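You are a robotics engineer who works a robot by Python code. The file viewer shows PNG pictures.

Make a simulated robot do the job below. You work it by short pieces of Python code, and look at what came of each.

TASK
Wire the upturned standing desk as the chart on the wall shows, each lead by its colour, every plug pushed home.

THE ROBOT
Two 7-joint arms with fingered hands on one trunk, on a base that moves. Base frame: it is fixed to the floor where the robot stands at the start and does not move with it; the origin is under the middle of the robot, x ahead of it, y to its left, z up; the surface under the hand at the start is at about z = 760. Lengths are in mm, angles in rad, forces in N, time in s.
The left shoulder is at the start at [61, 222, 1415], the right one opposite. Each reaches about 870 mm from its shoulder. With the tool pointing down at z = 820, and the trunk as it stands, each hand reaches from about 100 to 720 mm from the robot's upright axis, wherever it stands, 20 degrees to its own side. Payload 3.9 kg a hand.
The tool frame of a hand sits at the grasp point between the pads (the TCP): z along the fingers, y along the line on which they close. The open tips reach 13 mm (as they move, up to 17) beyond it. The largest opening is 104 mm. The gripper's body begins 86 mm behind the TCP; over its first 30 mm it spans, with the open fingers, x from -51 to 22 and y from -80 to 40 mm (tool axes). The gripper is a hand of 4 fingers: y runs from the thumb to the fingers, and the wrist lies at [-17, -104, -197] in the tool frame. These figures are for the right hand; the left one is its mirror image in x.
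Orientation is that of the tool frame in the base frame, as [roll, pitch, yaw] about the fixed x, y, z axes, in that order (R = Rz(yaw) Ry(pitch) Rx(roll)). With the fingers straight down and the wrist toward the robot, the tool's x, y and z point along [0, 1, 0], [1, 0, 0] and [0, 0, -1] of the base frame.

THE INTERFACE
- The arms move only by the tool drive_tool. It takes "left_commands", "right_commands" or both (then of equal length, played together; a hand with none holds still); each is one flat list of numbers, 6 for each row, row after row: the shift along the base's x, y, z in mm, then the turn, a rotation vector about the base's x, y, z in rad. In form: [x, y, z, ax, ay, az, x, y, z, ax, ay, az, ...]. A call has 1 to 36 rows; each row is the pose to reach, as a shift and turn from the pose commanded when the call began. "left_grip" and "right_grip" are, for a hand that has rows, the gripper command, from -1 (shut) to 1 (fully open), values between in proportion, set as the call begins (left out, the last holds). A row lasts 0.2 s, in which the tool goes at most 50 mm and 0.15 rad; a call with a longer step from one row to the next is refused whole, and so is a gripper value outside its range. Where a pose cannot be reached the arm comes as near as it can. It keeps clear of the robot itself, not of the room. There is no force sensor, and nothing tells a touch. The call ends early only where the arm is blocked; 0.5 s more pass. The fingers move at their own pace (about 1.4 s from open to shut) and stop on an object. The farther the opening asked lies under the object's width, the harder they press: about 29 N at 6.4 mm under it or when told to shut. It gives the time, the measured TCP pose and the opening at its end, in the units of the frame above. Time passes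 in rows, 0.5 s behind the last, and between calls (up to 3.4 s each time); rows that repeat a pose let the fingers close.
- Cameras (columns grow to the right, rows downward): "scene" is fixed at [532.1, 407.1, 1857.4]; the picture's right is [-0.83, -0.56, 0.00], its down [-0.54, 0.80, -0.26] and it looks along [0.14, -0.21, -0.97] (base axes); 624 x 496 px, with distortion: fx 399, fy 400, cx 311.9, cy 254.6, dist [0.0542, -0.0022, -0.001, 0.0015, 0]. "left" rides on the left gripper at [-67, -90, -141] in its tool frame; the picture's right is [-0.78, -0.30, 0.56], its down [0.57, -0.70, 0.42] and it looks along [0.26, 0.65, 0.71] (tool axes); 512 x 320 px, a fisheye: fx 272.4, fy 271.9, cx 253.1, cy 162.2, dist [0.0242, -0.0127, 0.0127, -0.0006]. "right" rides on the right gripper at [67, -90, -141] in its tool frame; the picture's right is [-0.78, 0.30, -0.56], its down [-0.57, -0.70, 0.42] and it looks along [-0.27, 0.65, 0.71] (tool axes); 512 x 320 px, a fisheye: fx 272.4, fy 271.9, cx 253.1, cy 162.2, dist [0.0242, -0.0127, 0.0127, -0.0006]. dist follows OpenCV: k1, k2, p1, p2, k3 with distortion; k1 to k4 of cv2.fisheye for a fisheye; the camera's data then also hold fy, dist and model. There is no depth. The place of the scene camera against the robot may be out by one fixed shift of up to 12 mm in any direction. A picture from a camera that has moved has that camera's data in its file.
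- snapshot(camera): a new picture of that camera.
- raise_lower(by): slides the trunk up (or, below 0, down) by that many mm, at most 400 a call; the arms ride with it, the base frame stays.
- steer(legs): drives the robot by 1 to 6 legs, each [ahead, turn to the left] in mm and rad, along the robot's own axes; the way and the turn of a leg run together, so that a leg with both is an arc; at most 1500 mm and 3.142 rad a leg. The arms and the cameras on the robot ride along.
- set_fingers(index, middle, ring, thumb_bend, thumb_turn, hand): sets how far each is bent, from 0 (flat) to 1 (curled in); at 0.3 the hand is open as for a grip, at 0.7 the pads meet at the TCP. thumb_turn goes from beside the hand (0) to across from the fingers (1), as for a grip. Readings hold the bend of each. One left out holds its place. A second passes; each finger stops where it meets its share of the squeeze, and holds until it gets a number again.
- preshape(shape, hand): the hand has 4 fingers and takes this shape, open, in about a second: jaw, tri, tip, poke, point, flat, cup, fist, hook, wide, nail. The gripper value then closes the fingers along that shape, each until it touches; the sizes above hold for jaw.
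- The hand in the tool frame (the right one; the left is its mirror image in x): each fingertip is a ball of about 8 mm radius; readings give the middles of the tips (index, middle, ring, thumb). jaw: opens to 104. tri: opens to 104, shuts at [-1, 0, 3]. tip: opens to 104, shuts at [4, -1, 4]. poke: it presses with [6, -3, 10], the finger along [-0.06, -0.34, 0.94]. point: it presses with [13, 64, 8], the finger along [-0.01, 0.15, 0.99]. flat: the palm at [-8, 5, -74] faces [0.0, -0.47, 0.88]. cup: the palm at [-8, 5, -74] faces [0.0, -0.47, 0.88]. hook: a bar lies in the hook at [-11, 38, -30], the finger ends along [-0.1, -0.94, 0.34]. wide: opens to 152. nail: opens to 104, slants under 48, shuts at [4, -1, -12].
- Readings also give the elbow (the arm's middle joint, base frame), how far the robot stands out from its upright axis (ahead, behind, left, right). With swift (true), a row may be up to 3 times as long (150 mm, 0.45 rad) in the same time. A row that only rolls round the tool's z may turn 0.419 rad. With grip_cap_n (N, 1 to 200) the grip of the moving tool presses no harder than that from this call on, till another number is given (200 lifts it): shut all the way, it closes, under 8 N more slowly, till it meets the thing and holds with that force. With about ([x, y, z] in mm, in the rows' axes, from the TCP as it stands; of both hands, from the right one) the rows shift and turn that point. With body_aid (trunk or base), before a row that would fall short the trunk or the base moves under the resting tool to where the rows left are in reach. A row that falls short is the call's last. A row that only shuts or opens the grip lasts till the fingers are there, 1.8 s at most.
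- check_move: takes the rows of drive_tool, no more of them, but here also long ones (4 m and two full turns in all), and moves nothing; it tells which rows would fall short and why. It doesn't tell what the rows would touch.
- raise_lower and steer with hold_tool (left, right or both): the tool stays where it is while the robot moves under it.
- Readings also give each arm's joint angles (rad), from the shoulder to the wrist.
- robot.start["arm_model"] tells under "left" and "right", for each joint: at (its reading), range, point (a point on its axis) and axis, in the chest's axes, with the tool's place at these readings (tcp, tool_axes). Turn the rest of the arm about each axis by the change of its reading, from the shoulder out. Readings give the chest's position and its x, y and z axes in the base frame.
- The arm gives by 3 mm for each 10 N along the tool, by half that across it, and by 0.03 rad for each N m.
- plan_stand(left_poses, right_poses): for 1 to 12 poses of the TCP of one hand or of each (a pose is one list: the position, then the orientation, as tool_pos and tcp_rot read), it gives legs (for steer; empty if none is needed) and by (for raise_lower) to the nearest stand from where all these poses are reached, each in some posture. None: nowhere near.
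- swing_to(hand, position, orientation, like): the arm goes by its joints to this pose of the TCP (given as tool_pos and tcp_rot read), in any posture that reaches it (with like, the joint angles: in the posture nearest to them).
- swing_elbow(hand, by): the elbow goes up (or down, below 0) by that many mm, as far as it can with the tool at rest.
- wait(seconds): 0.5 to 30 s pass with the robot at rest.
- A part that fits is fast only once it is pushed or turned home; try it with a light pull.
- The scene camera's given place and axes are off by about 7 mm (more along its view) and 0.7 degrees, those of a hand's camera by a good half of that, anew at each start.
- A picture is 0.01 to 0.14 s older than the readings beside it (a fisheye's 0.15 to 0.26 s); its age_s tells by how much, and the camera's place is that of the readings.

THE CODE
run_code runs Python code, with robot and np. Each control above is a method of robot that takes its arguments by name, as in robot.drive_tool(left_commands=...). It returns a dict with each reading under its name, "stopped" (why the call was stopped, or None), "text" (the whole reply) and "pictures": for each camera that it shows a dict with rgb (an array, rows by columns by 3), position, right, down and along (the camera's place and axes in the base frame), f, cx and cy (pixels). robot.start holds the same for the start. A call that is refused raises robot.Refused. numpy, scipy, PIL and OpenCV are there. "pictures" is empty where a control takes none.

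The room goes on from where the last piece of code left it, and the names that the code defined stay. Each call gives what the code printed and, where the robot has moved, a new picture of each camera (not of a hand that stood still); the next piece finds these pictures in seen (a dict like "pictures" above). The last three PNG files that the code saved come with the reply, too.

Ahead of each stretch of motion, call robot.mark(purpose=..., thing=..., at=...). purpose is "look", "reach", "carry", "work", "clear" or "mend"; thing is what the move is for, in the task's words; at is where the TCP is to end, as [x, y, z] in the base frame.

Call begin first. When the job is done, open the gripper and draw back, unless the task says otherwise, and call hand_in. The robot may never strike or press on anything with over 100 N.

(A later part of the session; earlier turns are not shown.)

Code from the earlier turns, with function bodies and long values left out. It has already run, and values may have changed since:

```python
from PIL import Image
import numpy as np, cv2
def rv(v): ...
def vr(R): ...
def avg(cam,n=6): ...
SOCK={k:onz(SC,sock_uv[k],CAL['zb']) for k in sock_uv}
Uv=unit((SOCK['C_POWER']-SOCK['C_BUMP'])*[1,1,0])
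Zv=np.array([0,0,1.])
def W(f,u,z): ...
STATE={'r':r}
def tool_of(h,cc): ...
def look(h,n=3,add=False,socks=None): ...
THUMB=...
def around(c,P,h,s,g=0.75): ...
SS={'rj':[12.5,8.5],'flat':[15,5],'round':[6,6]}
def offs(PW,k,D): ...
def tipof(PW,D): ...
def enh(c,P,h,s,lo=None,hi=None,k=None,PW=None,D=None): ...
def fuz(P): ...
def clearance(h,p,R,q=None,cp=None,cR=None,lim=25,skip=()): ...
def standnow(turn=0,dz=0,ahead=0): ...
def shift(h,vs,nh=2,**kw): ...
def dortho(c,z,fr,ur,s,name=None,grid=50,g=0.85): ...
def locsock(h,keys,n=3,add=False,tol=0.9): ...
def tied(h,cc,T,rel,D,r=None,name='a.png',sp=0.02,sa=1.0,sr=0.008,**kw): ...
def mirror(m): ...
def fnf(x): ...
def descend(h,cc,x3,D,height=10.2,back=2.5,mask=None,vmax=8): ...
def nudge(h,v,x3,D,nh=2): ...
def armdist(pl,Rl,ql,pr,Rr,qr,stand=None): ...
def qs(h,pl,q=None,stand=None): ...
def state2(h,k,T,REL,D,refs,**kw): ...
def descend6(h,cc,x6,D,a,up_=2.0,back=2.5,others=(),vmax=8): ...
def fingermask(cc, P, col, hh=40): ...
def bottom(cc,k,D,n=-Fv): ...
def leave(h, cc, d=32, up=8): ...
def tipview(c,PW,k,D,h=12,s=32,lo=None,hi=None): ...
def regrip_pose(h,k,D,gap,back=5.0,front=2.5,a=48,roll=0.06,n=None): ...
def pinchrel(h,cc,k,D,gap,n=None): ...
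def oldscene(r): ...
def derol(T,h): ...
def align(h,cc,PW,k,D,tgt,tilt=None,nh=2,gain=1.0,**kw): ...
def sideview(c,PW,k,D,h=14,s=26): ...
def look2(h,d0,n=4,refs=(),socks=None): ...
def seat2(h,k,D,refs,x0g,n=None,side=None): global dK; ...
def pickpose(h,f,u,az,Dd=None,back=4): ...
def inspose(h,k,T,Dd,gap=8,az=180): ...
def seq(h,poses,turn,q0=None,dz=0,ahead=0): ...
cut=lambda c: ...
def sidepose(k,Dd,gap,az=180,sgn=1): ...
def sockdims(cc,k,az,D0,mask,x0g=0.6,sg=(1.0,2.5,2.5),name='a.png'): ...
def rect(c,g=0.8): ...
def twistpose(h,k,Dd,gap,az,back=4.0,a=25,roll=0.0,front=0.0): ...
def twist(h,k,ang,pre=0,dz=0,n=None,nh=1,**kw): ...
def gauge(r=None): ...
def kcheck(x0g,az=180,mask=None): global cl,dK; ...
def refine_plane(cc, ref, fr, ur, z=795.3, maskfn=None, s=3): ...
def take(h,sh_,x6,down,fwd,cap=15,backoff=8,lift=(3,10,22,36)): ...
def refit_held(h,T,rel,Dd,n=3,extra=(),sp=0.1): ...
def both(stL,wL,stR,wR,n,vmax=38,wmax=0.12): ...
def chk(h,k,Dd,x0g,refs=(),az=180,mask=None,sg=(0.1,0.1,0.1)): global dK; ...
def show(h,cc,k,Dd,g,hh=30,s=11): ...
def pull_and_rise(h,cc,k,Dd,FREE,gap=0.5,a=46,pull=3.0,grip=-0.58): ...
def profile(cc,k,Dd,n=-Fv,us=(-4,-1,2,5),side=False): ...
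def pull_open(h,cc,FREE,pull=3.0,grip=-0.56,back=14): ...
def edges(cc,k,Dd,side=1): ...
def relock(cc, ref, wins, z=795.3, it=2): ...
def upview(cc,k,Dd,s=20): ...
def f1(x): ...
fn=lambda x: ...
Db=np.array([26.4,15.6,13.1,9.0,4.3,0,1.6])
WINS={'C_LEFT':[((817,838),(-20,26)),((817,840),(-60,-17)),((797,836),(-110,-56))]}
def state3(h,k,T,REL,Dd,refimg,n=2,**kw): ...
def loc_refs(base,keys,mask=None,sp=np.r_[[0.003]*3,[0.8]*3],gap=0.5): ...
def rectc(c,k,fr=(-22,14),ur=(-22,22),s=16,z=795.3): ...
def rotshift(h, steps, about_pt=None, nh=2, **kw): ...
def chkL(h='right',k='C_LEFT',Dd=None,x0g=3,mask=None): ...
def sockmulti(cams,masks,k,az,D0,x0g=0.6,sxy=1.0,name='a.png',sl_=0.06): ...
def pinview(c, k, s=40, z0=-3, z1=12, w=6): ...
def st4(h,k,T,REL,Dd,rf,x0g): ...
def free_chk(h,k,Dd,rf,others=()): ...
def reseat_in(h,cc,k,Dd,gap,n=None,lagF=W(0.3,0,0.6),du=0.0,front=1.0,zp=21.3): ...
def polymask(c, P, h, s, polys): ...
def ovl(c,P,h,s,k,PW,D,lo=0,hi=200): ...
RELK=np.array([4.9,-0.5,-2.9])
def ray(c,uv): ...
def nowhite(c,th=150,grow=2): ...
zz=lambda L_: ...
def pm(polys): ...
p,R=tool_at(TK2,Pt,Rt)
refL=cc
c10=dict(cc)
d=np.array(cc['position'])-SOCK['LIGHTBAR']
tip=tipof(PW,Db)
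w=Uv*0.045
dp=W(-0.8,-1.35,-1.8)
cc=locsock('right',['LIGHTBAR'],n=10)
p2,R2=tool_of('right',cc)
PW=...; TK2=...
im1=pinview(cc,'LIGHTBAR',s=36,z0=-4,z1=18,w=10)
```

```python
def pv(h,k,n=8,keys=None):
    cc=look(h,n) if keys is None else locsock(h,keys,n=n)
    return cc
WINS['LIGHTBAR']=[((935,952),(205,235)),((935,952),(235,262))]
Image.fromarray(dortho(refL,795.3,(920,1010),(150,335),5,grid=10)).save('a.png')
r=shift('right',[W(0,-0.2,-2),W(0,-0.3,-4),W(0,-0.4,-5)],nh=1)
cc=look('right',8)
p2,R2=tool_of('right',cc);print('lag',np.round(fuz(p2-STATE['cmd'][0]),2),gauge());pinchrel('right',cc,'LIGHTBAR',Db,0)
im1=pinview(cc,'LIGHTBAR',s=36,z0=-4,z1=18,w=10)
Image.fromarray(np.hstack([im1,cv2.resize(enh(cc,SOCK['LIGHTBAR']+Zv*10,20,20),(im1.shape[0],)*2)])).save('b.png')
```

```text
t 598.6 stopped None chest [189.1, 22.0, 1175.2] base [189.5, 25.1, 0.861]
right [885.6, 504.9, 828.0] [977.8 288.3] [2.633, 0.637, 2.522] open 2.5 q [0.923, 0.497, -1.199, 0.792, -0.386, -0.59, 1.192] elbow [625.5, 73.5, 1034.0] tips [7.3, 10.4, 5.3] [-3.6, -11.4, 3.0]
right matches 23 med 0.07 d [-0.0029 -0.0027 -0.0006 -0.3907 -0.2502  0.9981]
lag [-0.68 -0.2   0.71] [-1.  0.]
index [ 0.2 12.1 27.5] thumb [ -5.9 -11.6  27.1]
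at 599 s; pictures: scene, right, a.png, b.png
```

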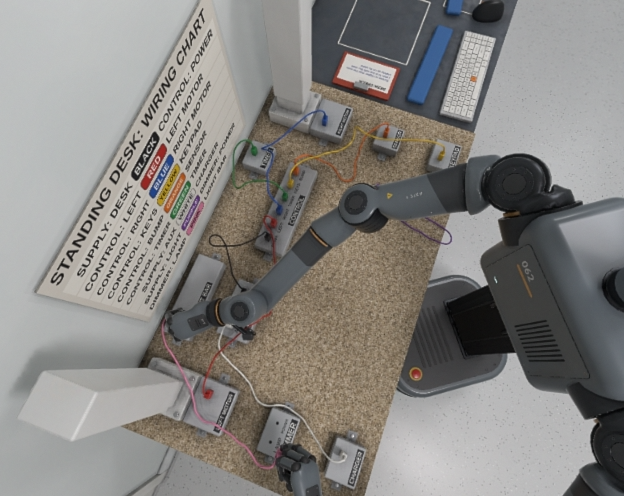

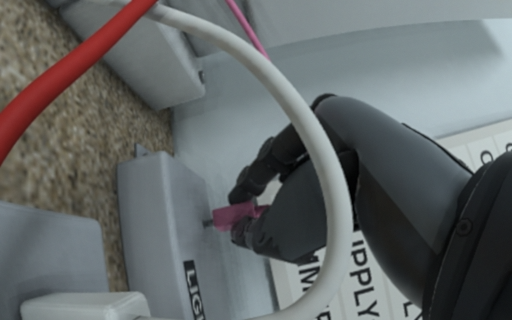

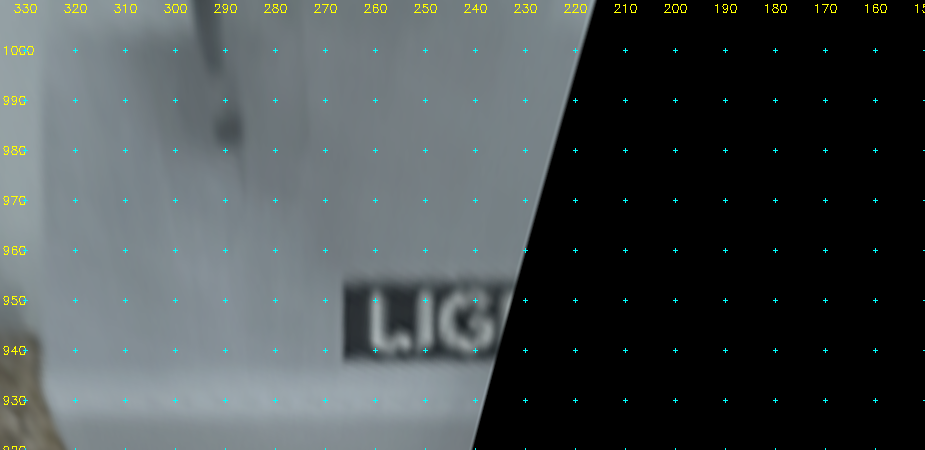

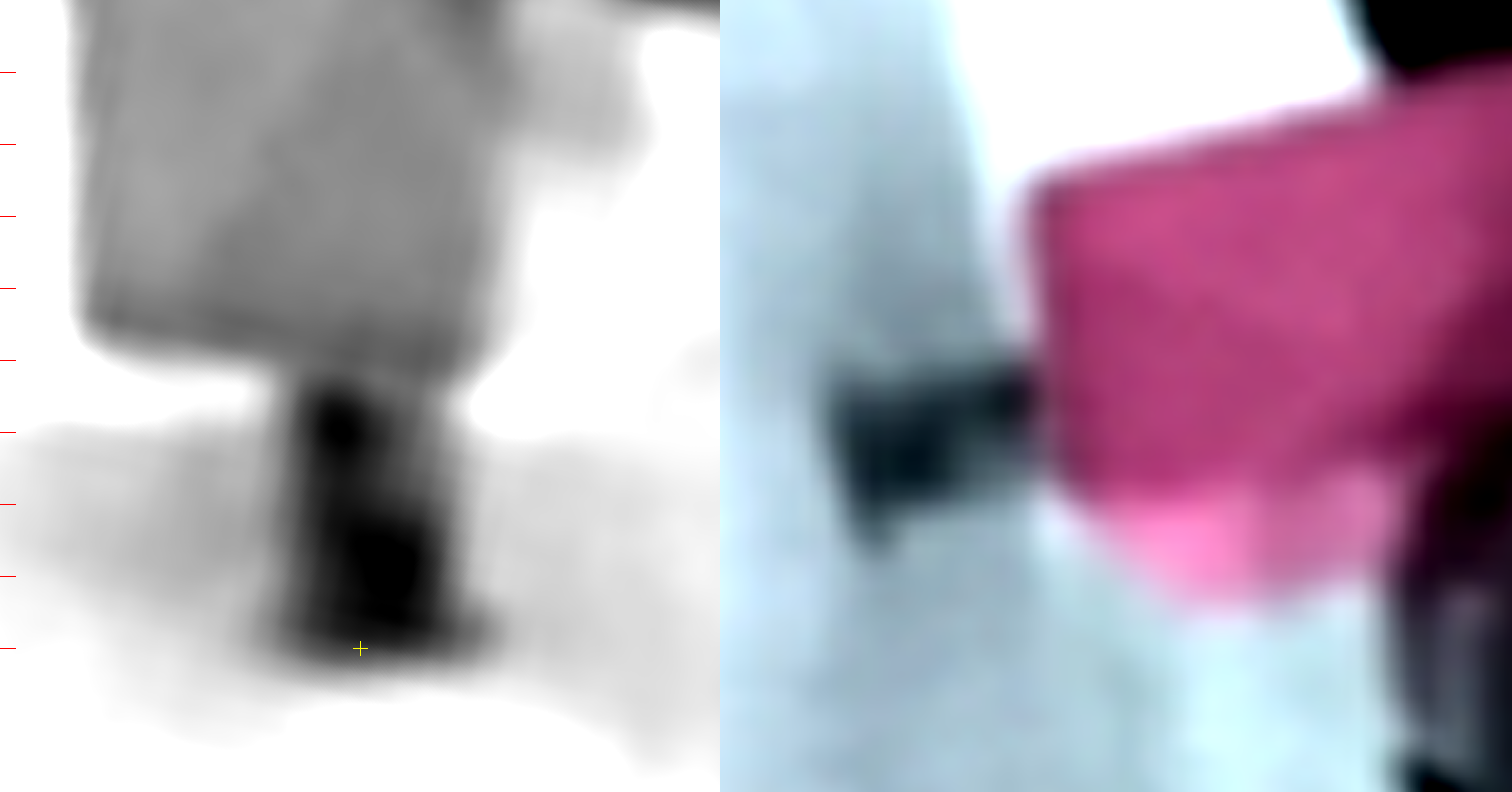

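```python
WINS['LIGHTBAR']=[((936,956),(250,270)),((936,956),(242,256))]
refL=cc
r=shift('right',[W(0,-0.4,-2),W(0,-0.8,-4.5)],nh=1)
def stL(h='right',k='LIGHTBAR',rf=None,g=5):
    cc=look(h,8);cc=relock(cc,refL if rf is None else rf,WINS[k])
    p2,R2=tool_of(h,cc);print('lag',np.round(fuz(p2-STATE['cmd'][0]),2),gauge());pinchrel(h,cc,k,Db,0)
    im1=pinview(cc,k,s=24,z0=-4,z1=30,w=14)
    Image.fromarray(np.hstack([im1,cv2.resize(enh(cc,SOCK[k]+Zv*16,30,14),(im1.shape[0],)*2)])).save('b.png');return cc
cc=stL()
```

```text
t 599.7 stopped None chest [189.0, 22.0, 1175.1] base [189.5, 25.1, 0.861]
right [883.9, 505.7, 824.3] [976.3 289.4] [2.63, 0.633, 2.524] open 1.6 q [0.922, 0.489, -1.201, 0.778, -0.4, -0.581, 1.208] elbow [622.0, 74.0, 1033.8] tips [7.3, 10.4, 5.3] [-4.6, -9.0, 2.3]
right matches 23 med 0.16 d [-0.0026 -0.0007 -0.0001 -0.0963 -0.8106  1.4509]
  win -0.88 0.25 0.99
  win -0.92 0.45 0.99
lag [-1.35  1.4   2.43] [-2.  1.]
index [-0.5 13.  24.8] thumb [-5.4 -9.4 26.3]
at 600 s; pictures: scene, right, b.png
```

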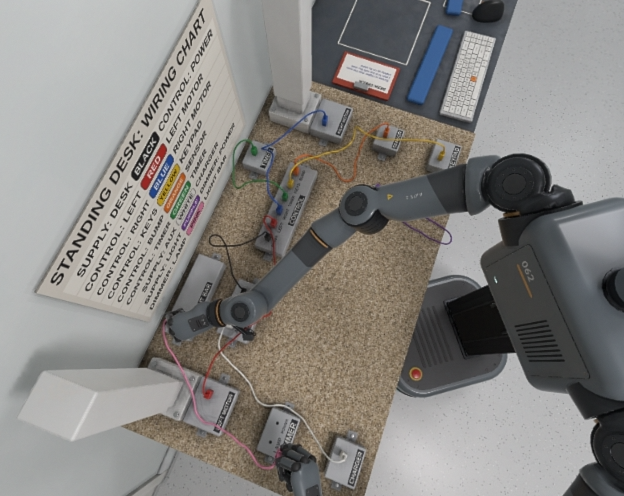

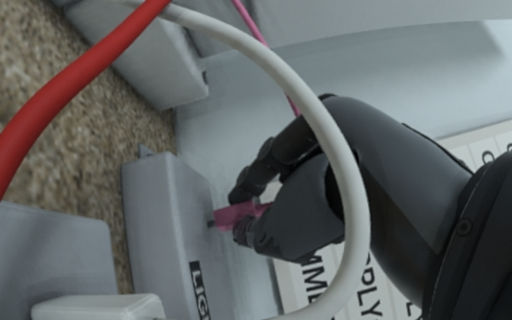

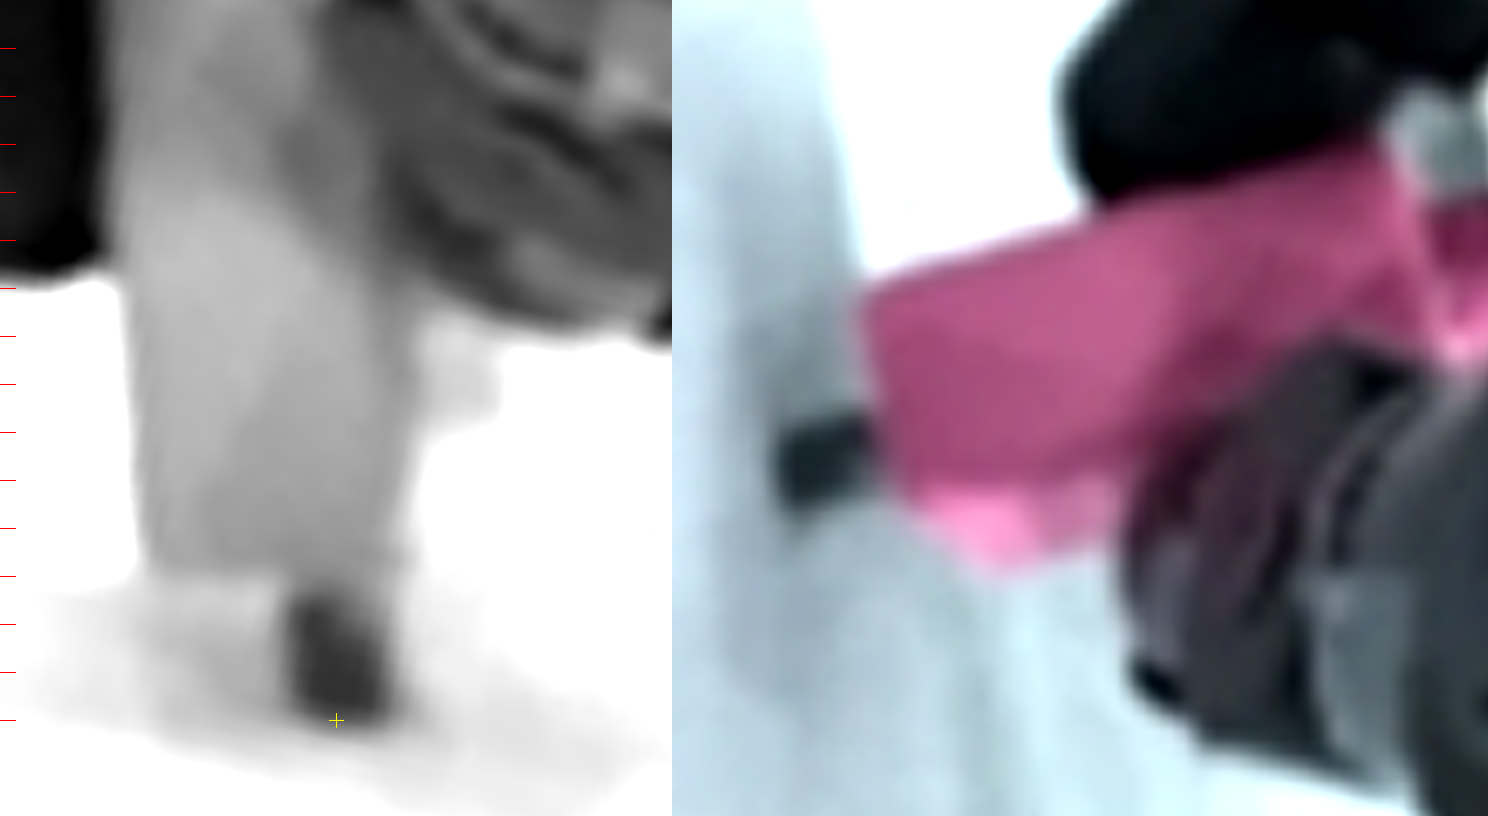

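```python
r=shift('right',[W(0.2,-1.8,-1),W(0.5,-3.2,-3.5)],nh=1)
cc=stL()
```

```text
t 600.6 stopped None chest [187.4, 22.0, 1174.4] base [189.5, 25.1, 0.862]
right [884.7, 503.3, 824.3] [976.6 286.9] [2.626, 0.633, 2.525] open 0.3 q [0.911, 0.503, -1.196, 0.794, -0.415, -0.581, 1.218] elbow [625.6, 69.9, 1032.8] tips [8.4, 10.3, 4.2] [-4.9, -8.9, 2.2]
right matches 25 med 0.14 d [ 0.0015 -0.0014 -0.0003 -1.0198 -0.5318  0.6643]
  win -0.72 0.25 0.98
  win -0.78 0.45 0.99
lag [-3.43  2.3   5.16] [-8.  3.]
index [-3.6 11.4 24.1] thumb [ -6.7 -11.8  25.8]
at 601 s; pictures: scene, right, b.png
```

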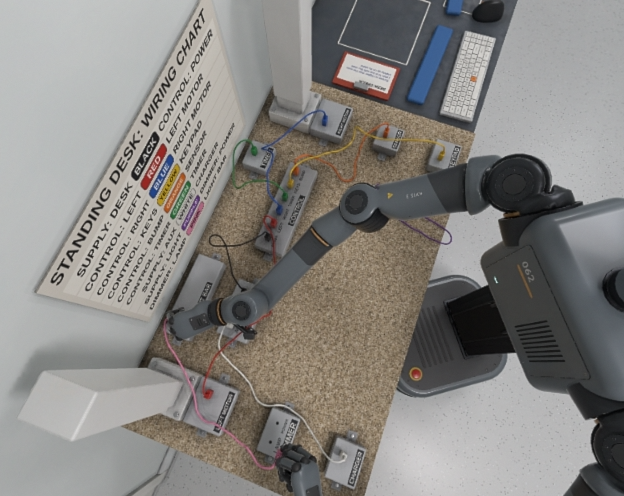

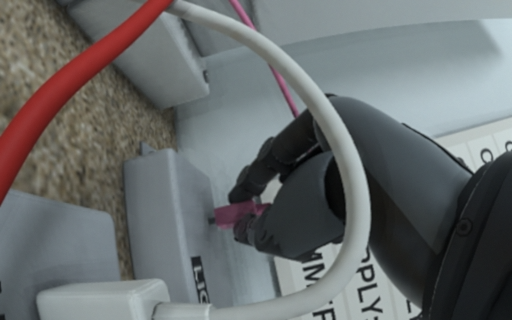

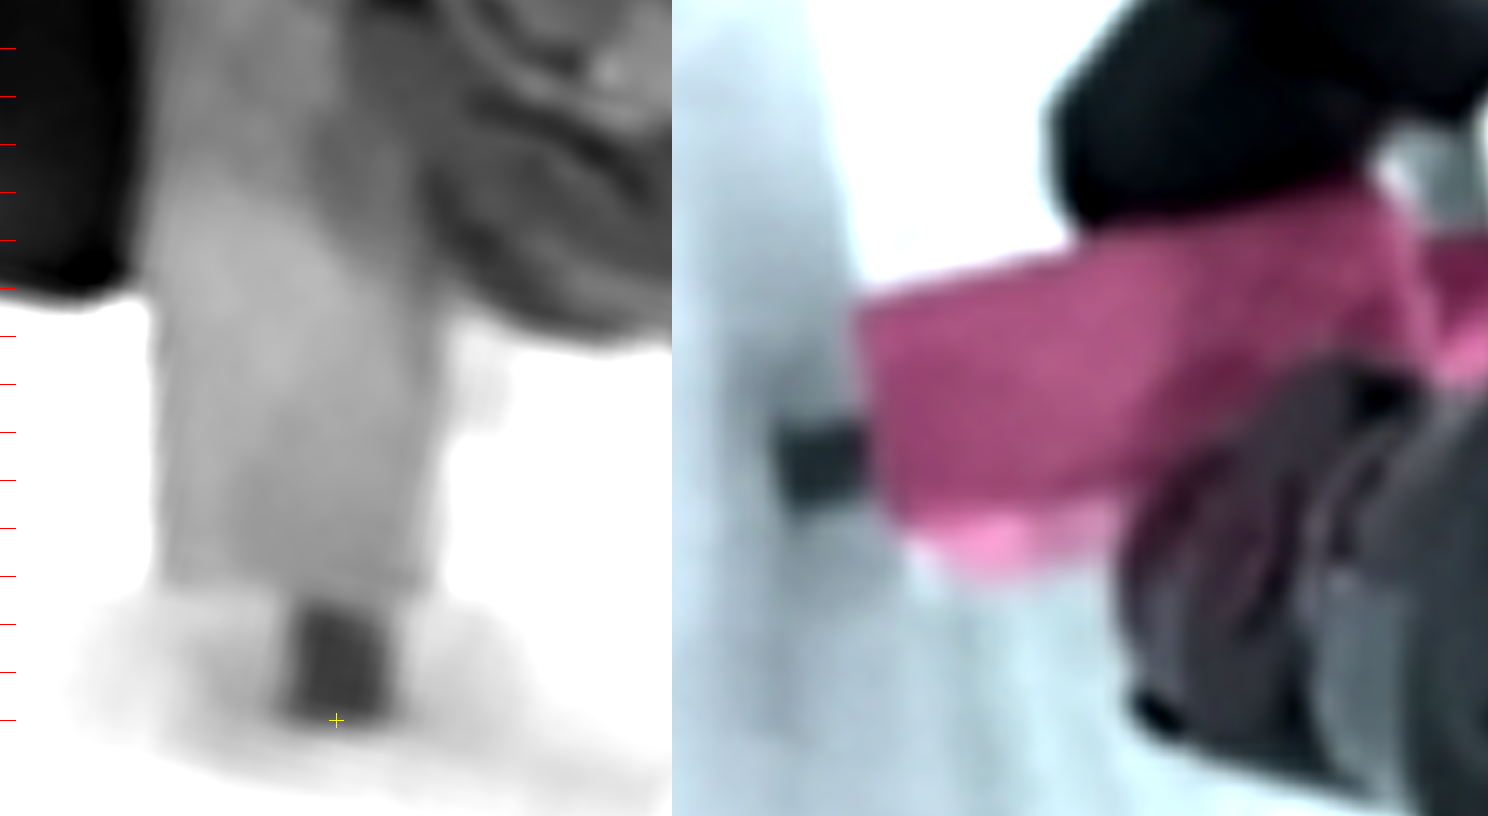

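```python
r=shift('right',[W(1.8,0,-0.5),W(3.2,-0.3,-2)],nh=1)
cc=stL()
x=sockdims(cc,'LIGHTBAR',167,Db,THUMB['right'],x0g=5.5,sg=(0.1,0.1,0.1))
```

```text
t 601.2 stopped None chest [186.4, 22.1, 1173.8] base [189.5, 25.1, 0.861]
right [886.0, 503.0, 823.1] [977.8 286.3] [2.625, 0.631, 2.525] open 0.3 q [0.916, 0.49, -1.197, 0.766, -0.426, -0.567, 1.234] elbow [624.0, 72.1, 1030.2] tips [8.4, 10.3, 4.2] [-4.9, -8.9, 2.2]
right matches 22 med 0.14 d [-0.0036 -0.0024 -0.0003  0.2695 -1.0922  1.5189]
  win -0.08 0.12 0.99
  win -0.18 0.02 0.99
lag [-3.23  2.42  5.4 ] [-14.  -1.]
index [-0.2 11.2 22.4] thumb [ -3.4 -12.   24. ]
gap 6.36 rest [ 0.154 -0.224 -0.021  0.005 -0.308] dims [26.4 15.5 13.1] sd [0.16 0.19 0.16 0.02 0.01 0.03 0.1  0.1  0.1 ] rms 9.3
at 601 s; pictures: scene, b.png, a.png
```

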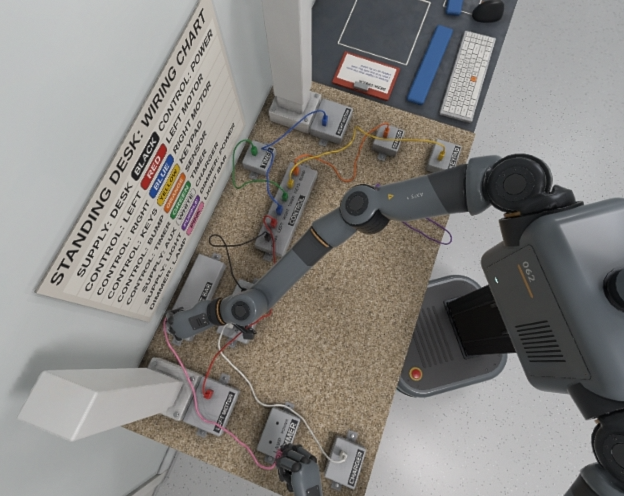

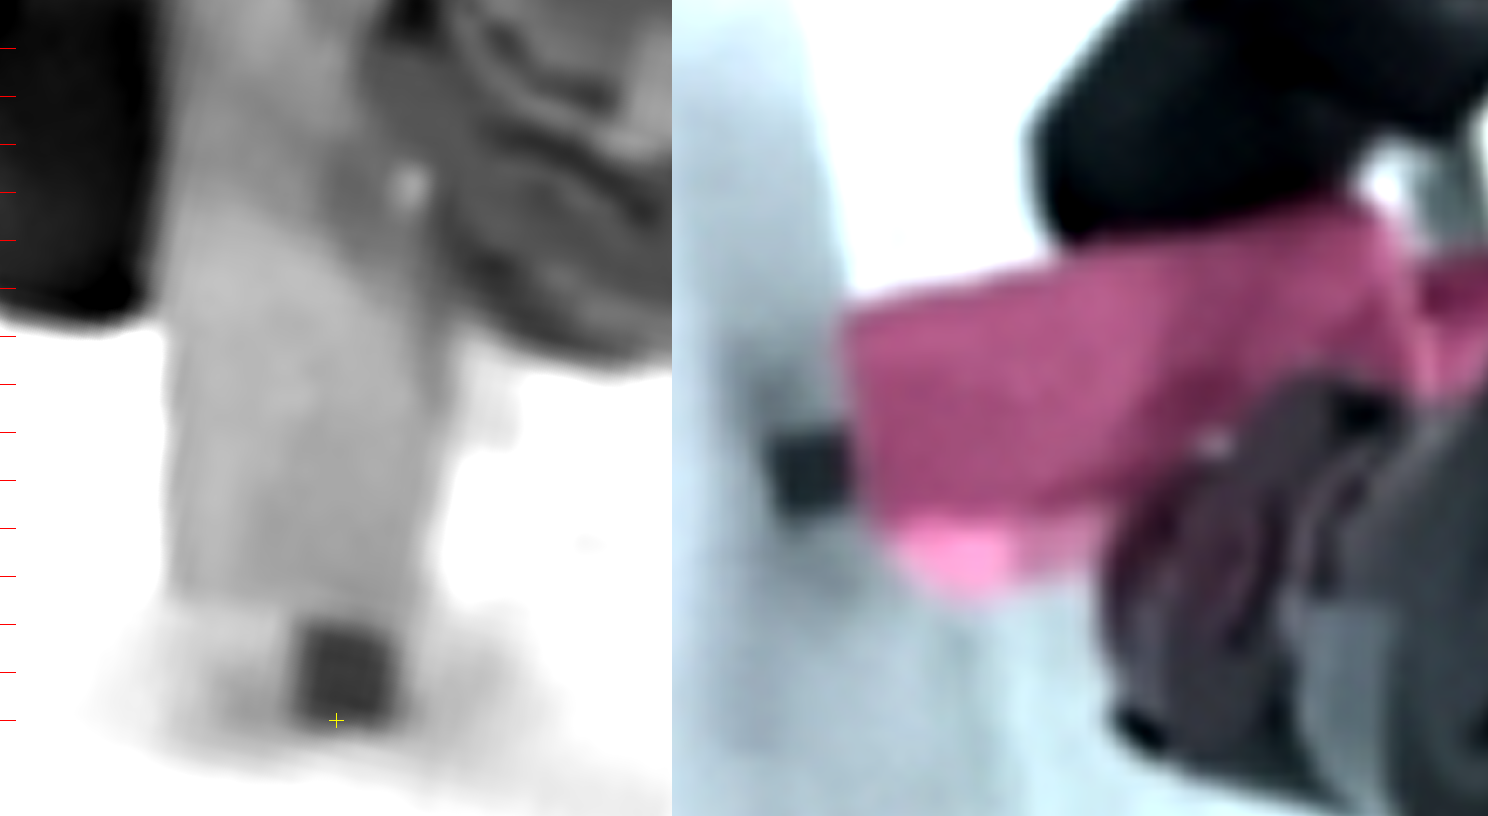

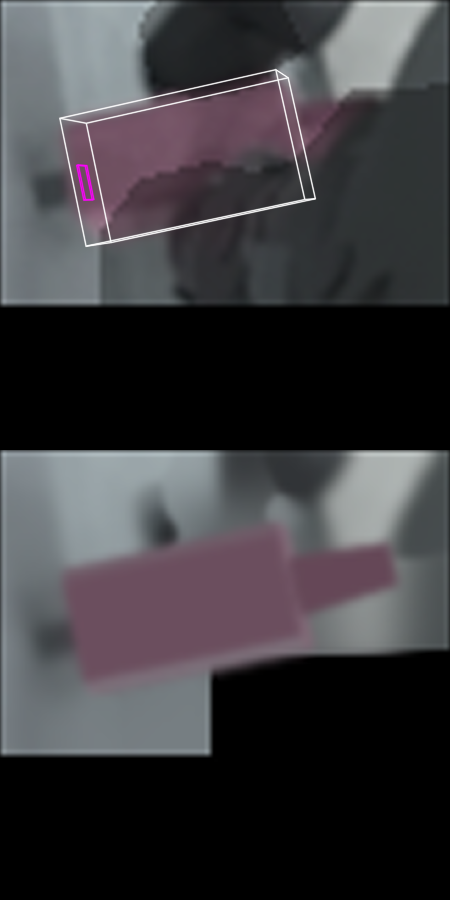

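```python
p2,R2=tool_of('right',cc);cp,cR=standnow();q=np.array(STATE['r']['right_joint angles'])
print(clearance('right',p2,R2,q,cp,cR,lim=45,skip=('DESK','WALL')),np.round(fuz(p2+R2@np.array([67,-90,-141]))))
cl=look('left',6)
Image.fromarray(around(cl,W(830,200,850),60,8)).save('a.png')
Image.fromarray(cv2.resize(cc['rgb'].astype(np.uint8),None,fx=2,fy=2,interpolation=cv2.INTER_CUBIC)).save('b.png')
```

```text
{'SUPPLY': ('cam', 26), 'LIGHTBARBOX': ('th1', 9), 'P_S_DESK': ('j6', 20), 'Q_S_DESK': ('j6', 10), 'P_S_AUX': ('cam', 20), 'Q_S_AUX': ('cam', 18)} [803. 265. 846.]
left matches 111 med 0.1 d [-0.0008  0.0049 -0.0013  1.4032  3.1456 -0.4514]
at 601 s; pictures: a.png, b.png
```

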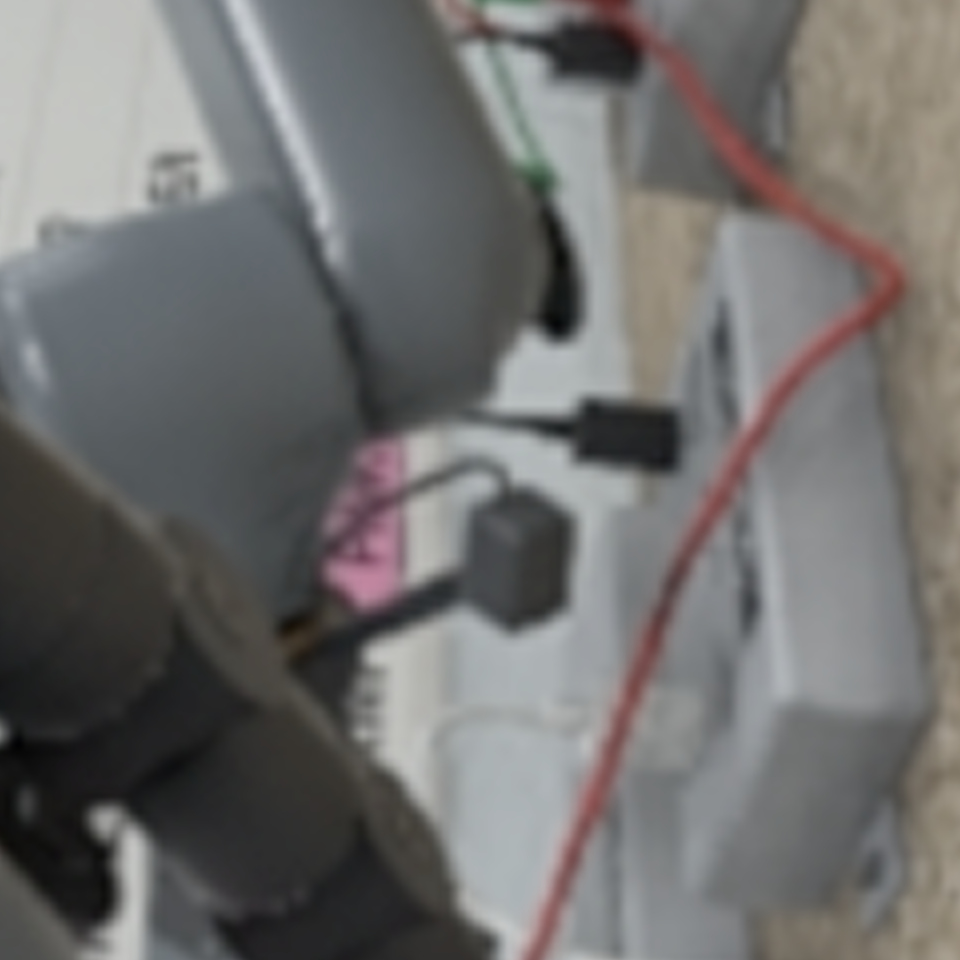

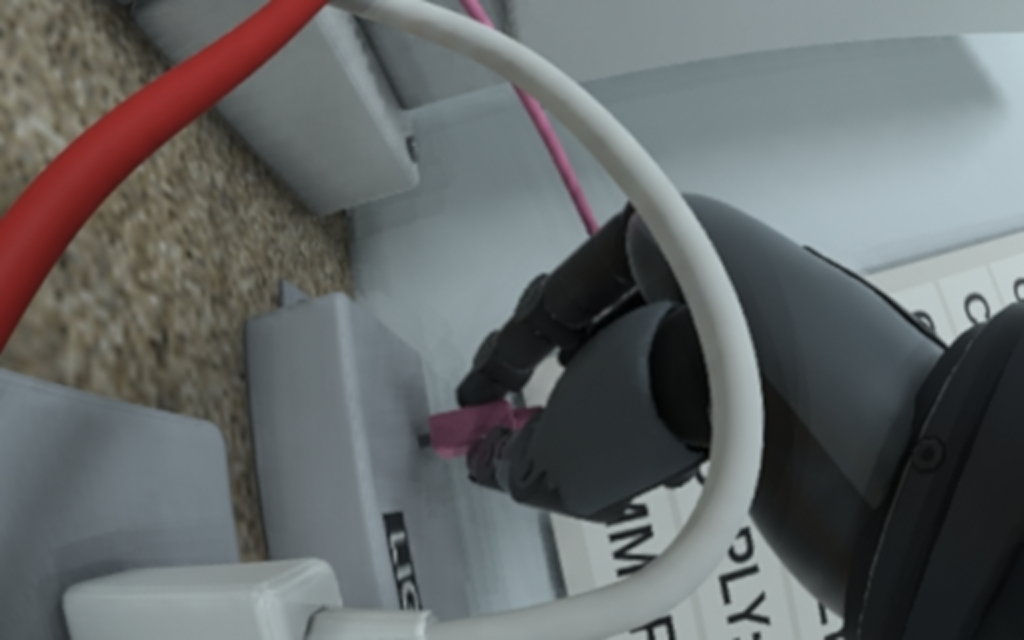

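```python
r=shift('right',[W(0.4,-0.3,-1.5),W(0.8,-0.6,-3.2)],nh=1)
cc=stL()
```

```text
t 601.9 stopped None chest [186.1, 21.0, 1174.3] base [189.5, 25.1, 0.861]
right [886.7, 503.4, 821.3] [978.5 286.5] [2.622, 0.634, 2.523] open 0.2 q [0.916, 0.485, -1.197, 0.754, -0.438, -0.56, 1.244] elbow [624.9, 73.1, 1029.8] tips [8.4, 10.3, 4.2] [-6.8, -8.5, 2.2]
right matches 22 med 0.1 d [-0.0019 -0.0004 -0.0001 -0.1231 -0.9941  1.5721]
  win -0.55 0.42 0.98
  win -0.58 0.52 1.0
lag [-5.19  3.06  8.36] [-19.  -5.]
index [-1.3 11.2 22.2] thumb [ -3.3 -12.8  25.1]
at 602 s; pictures: scene, b.png
```

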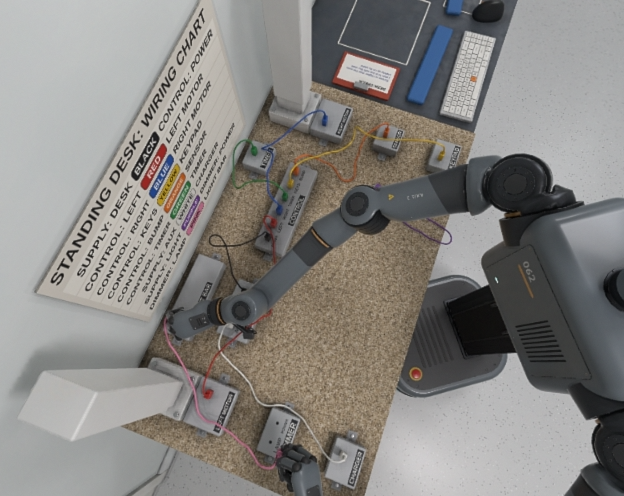

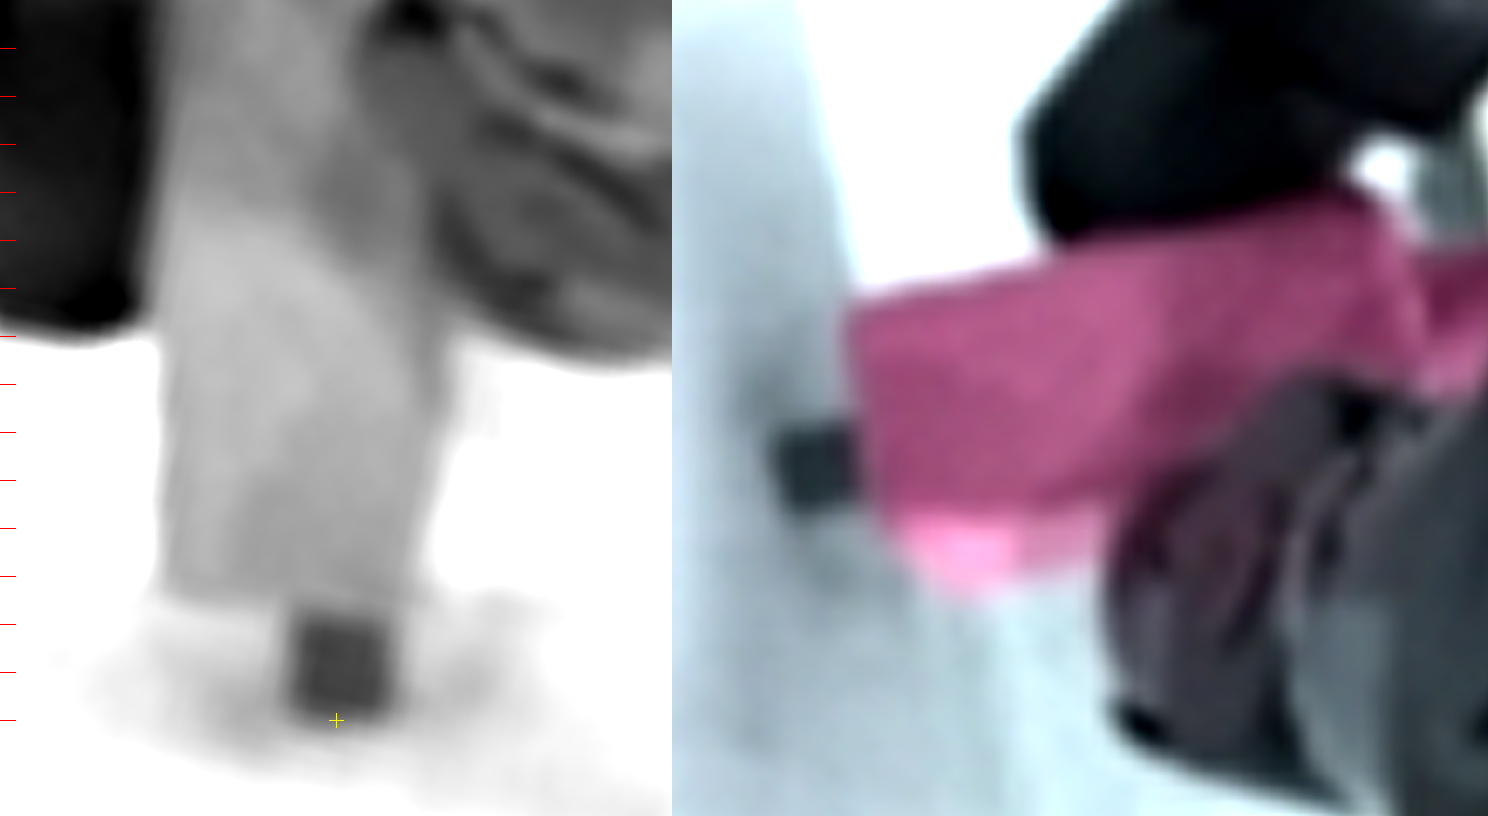

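```python
r=shift('right',[W(1.5,0,-0.5),W(3,0,-1),W(3,0,-1)],nh=0)
cc=stL()
```

```text
t 602.6 stopped None chest [184.6, 21.0, 1174.3] base [189.5, 25.1, 0.861]
right [888.1, 505.4, 819.0] [980.4 288.2] [2.622, 0.634, 2.523] open 0.3 q [0.922, 0.473, -1.199, 0.723, -0.449, -0.543, 1.258] elbow [620.0, 75.9, 1032.0] tips [7.8, 9.8, 4.6] [-6.8, -8.5, 2.2]
right matches 22 med 0.11 d [-0.0019 -0.0009 -0.0015  0.6076 -1.135   0.4015]
  win -0.15 0.15 0.99
  win -0.05 0.12 0.99
lag [-5.44  2.82  7.36] [-29.  -9.]
index [ 1.8 10.2 20. ] thumb [ -0.6 -13.   23.1]
at 603 s; pictures: scene, b.png
```

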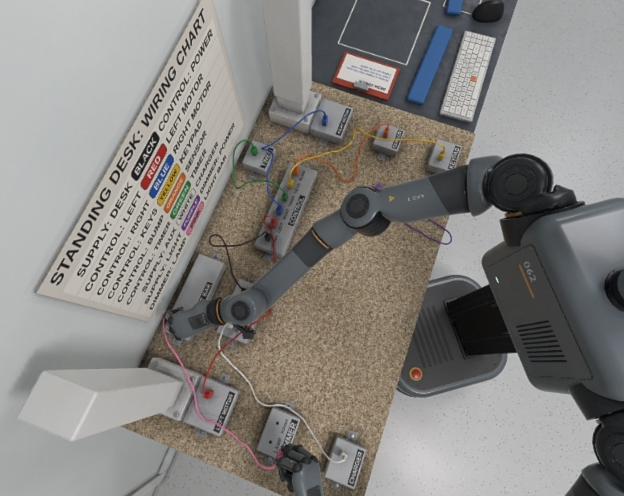

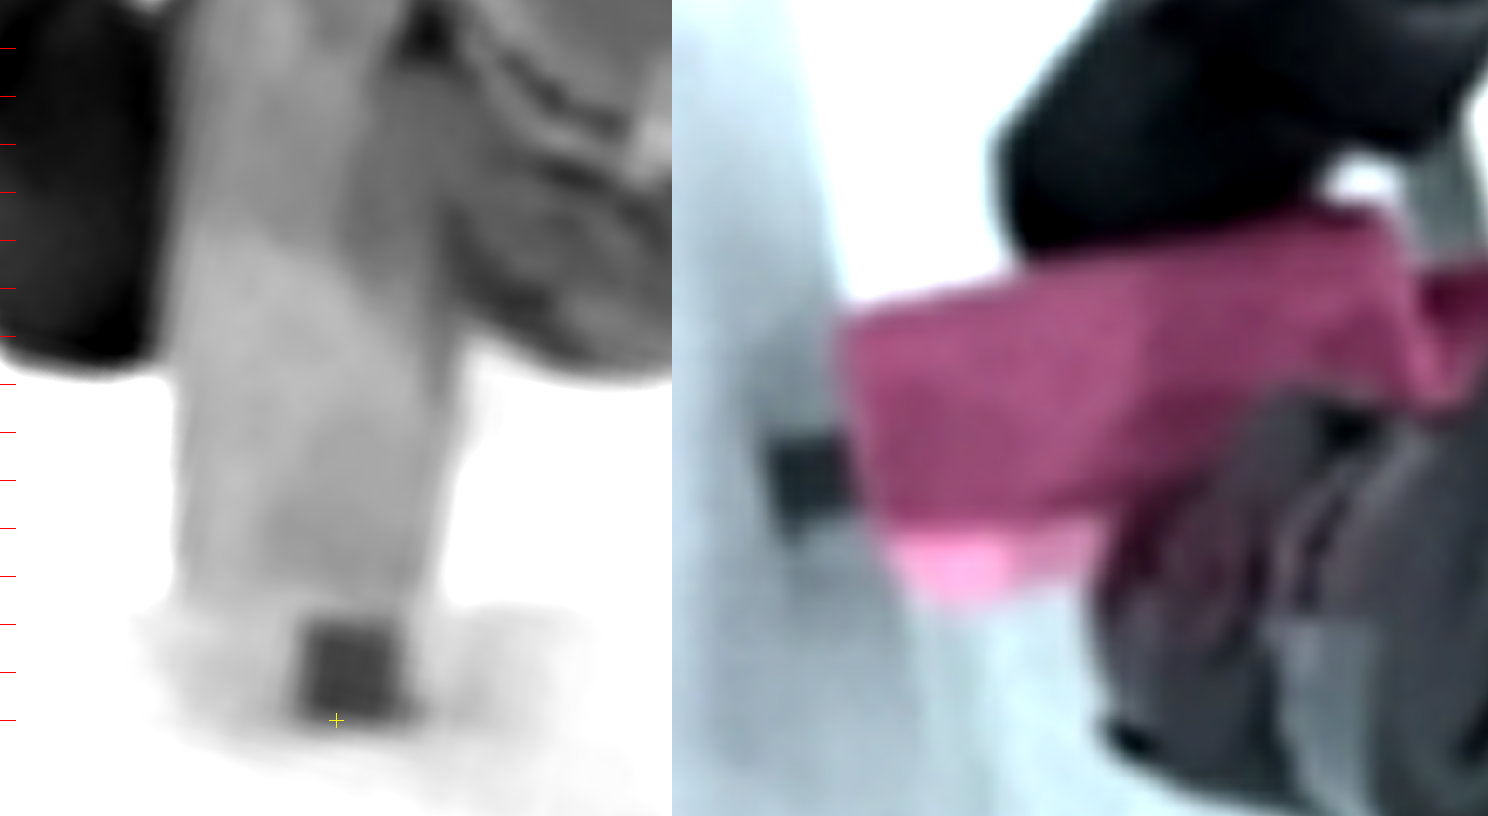

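```python
r=shift('right',[W(-2,0,0),W(-4,0,0),W(-6,0,0),W(-7.5,0,0)],nh=1)
cc=stL()
```

```text
t 603.7 stopped None chest [186.6, 21.9, 1175.3] base [189.5, 25.2, 0.861]
right [884.9, 502.4, 817.3] [976.6 286. ] [2.621, 0.633, 2.519] open 0.2 q [0.925, 0.496, -1.239, 0.764, -0.428, -0.576, 1.274] elbow [622.1, 73.6, 1031.3] tips [8.1, 10.8, 5.3] [-6.4, -7.1, 2.0]
right matches 22 med 0.14 d [-0.0033 -0.0012 -0.0015  0.5146 -0.4828  0.9384]
  win -0.15 0.18 0.99
  win -0.18 0.15 0.99
lag [-1.13  2.23  5.82] [-16.  -4.]
index [-0.5 10.5 18.2] thumb [ -3.5 -12.2  22. ]
at 604 s; pictures: scene, right, b.png
```

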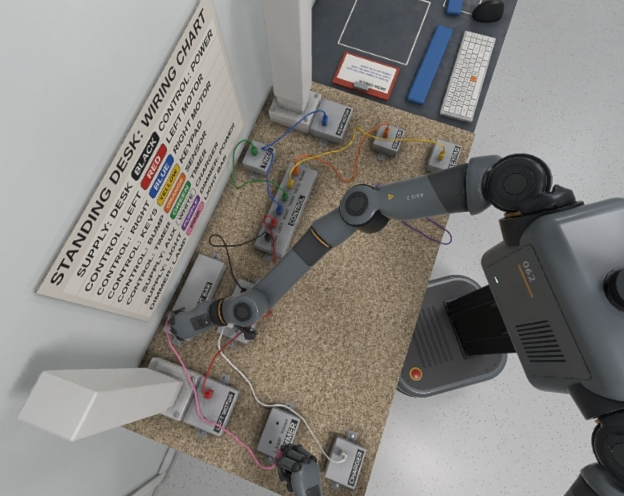

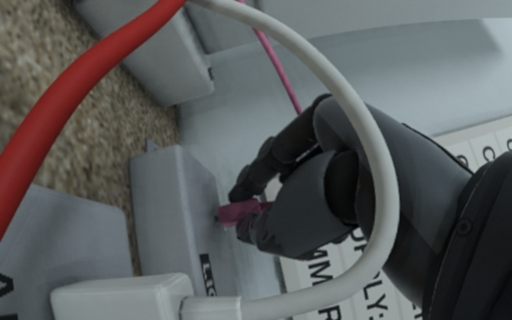

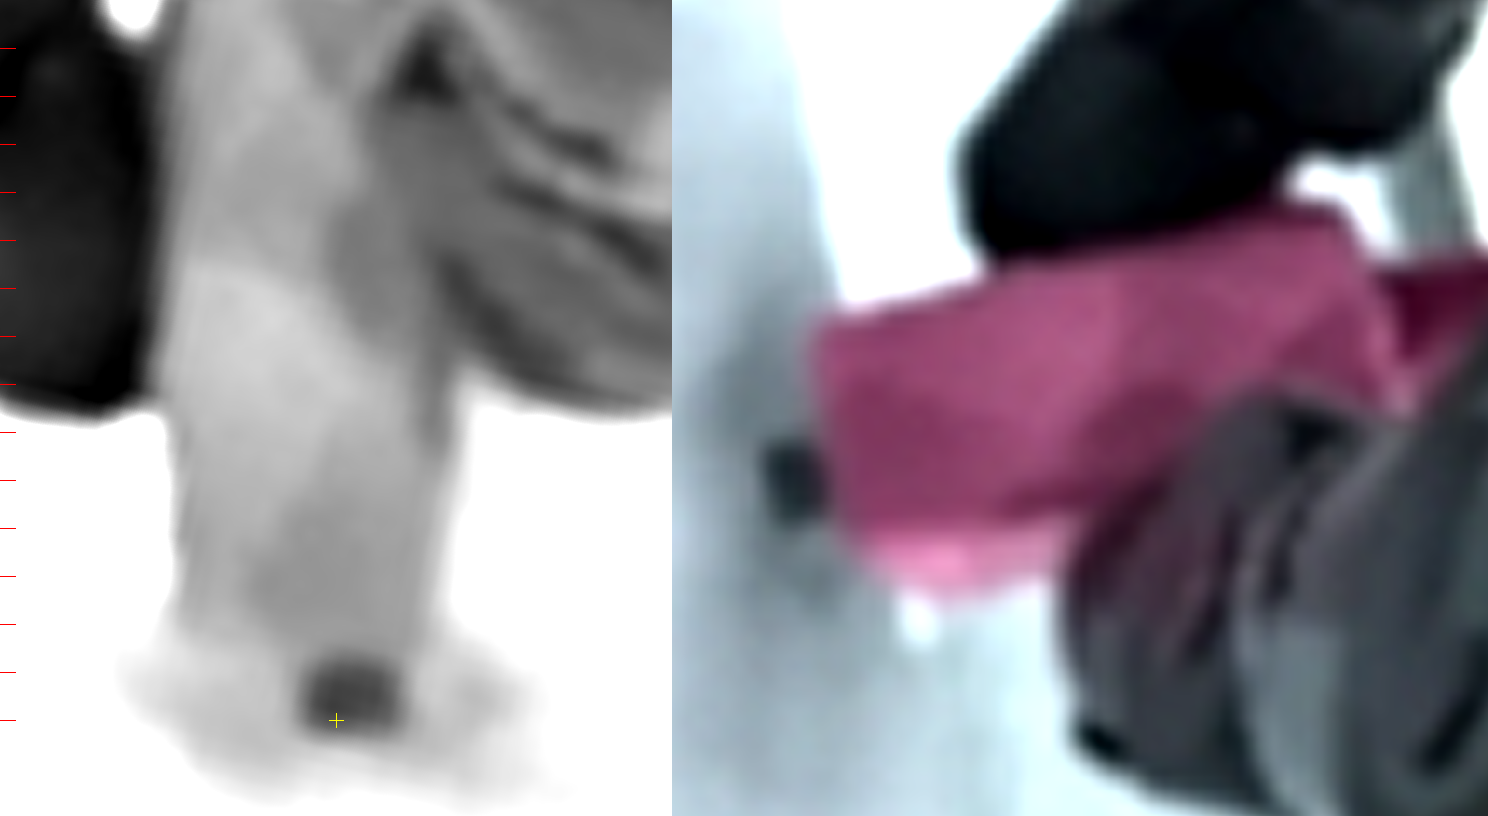

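```python
r=shift('right',[W(-1,0,-1.5),W(-1.5,0,-3.5)],nh=1)
cc=stL()
```

```text
t 604.4 stopped None chest [186.9, 22.3, 1175.3] base [189.5, 25.1, 0.861]
right [882.4, 501.6, 815.4] [973.9 285.8] [2.622, 0.637, 2.522] open 0.2 q [0.92, 0.494, -1.241, 0.766, -0.436, -0.579, 1.281] elbow [625.8, 71.7, 1030.9] tips [8.1, 10.8, 5.3] [-6.4, -7.1, 2.0]
right matches 19 med 0.17 d [-0.0015  0.0001  0.0006  0.1096 -0.8928  2.2082]
  win -0.92 0.45 0.97
  win -1.12 0.52 0.99
lag [-2.27  2.42  7.34] [-12.  -1.]
index [-3.2 10.7 16.2] thumb [ -6.1 -12.1  20. ]
at 604 s; pictures: scene, right, b.png
```

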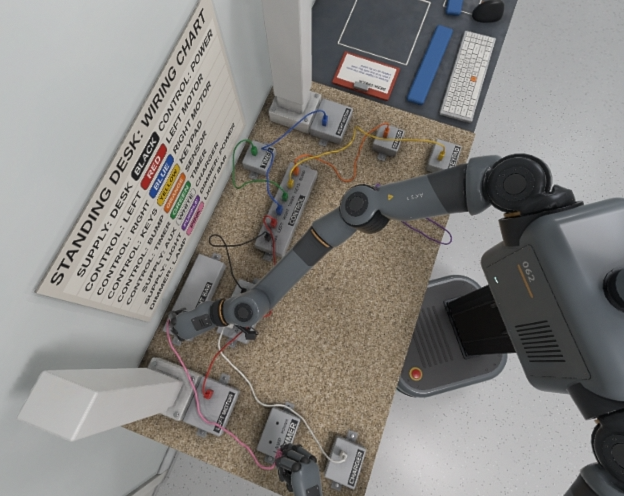

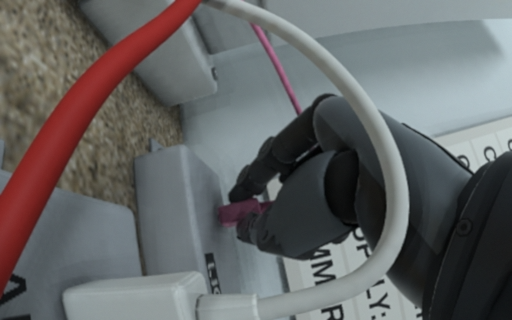

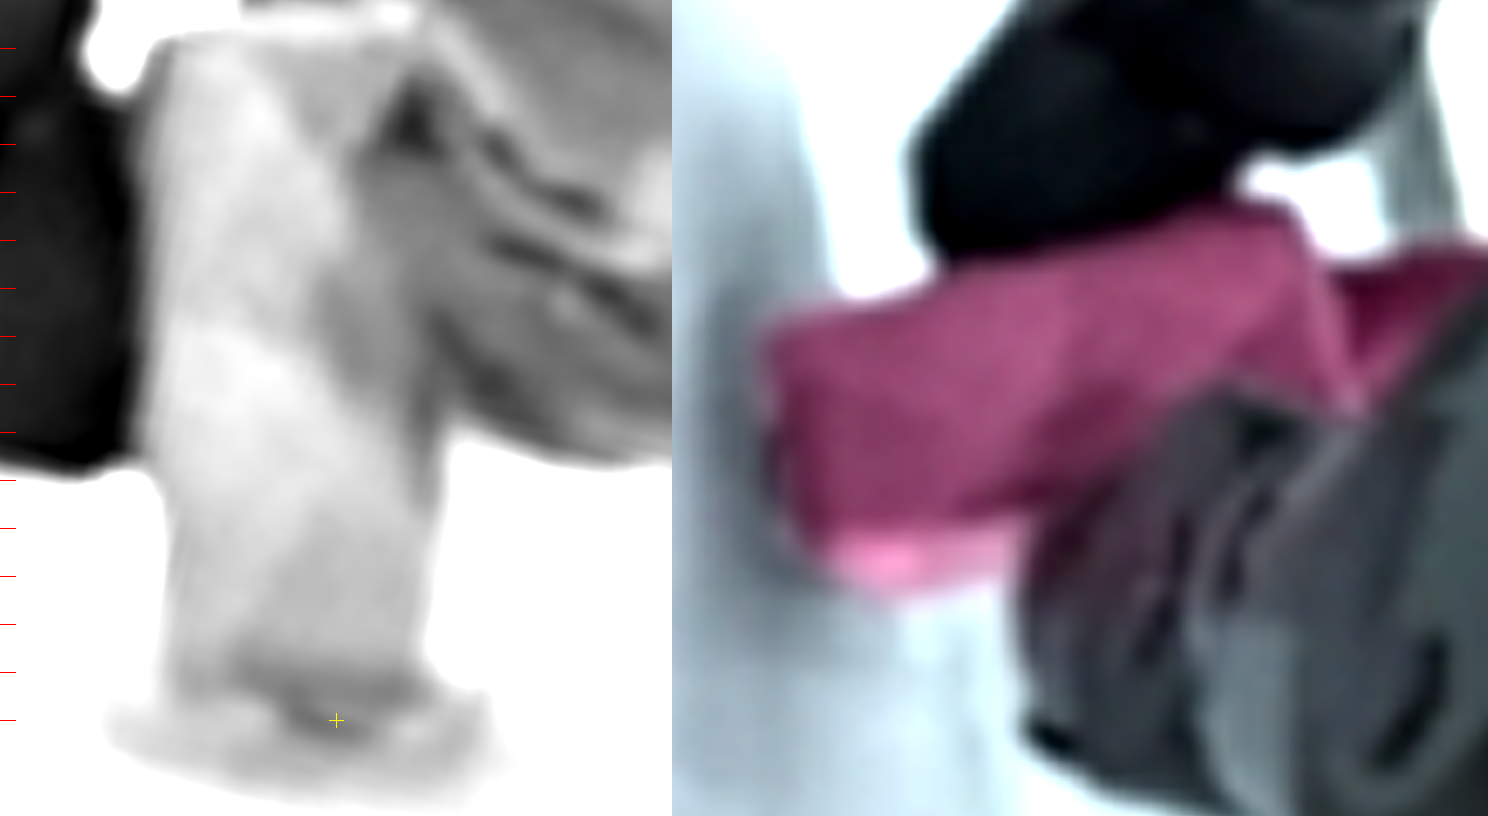

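```python
r=shift('right',[W(0,-0.2,-2),W(0.2,-0.4,-4)],nh=1)
cc=stL()
x=sockdims(cc,'LIGHTBAR',167,Db,THUMB['right'],x0g=0.8,sg=(0.1,0.1,0.1))
```

```text
t 605.2 stopped None chest [186.4, 21.7, 1175.4] base [189.5, 25.1, 0.861]
right [883.1, 501.4, 814.3] [974.6 285.4] [2.616, 0.634, 2.516] open 0.1 q [0.92, 0.485, -1.241, 0.745, -0.45, -0.571, 1.297] elbow [623.2, 73.6, 1030.7] tips [8.1, 10.8, 5.3] [-6.7, -7.8, 1.9]
right matches 17 med 0.13 d [-0.0003 -0.0007 -0.0007 -0.5241 -0.4179  0.8375]
  win -0.18 0.25 0.87
  win -3.12 0.15 0.52
lag [-2.02  2.18  8.69] [-17.  -6.]
index [-2.7 10.1 13.6] thumb [ -5.9 -13.4  17.3]
gap 0.71 rest [ 0.095 -0.451  0.019  0.013  0.184] dims [26.4 15.5 13.1] sd [0.15 0.2  0.15 0.01 0.01 0.03 0.1  0.1  0.1 ] rms 9.5
at 605 s; pictures: scene, b.png, a.png
```

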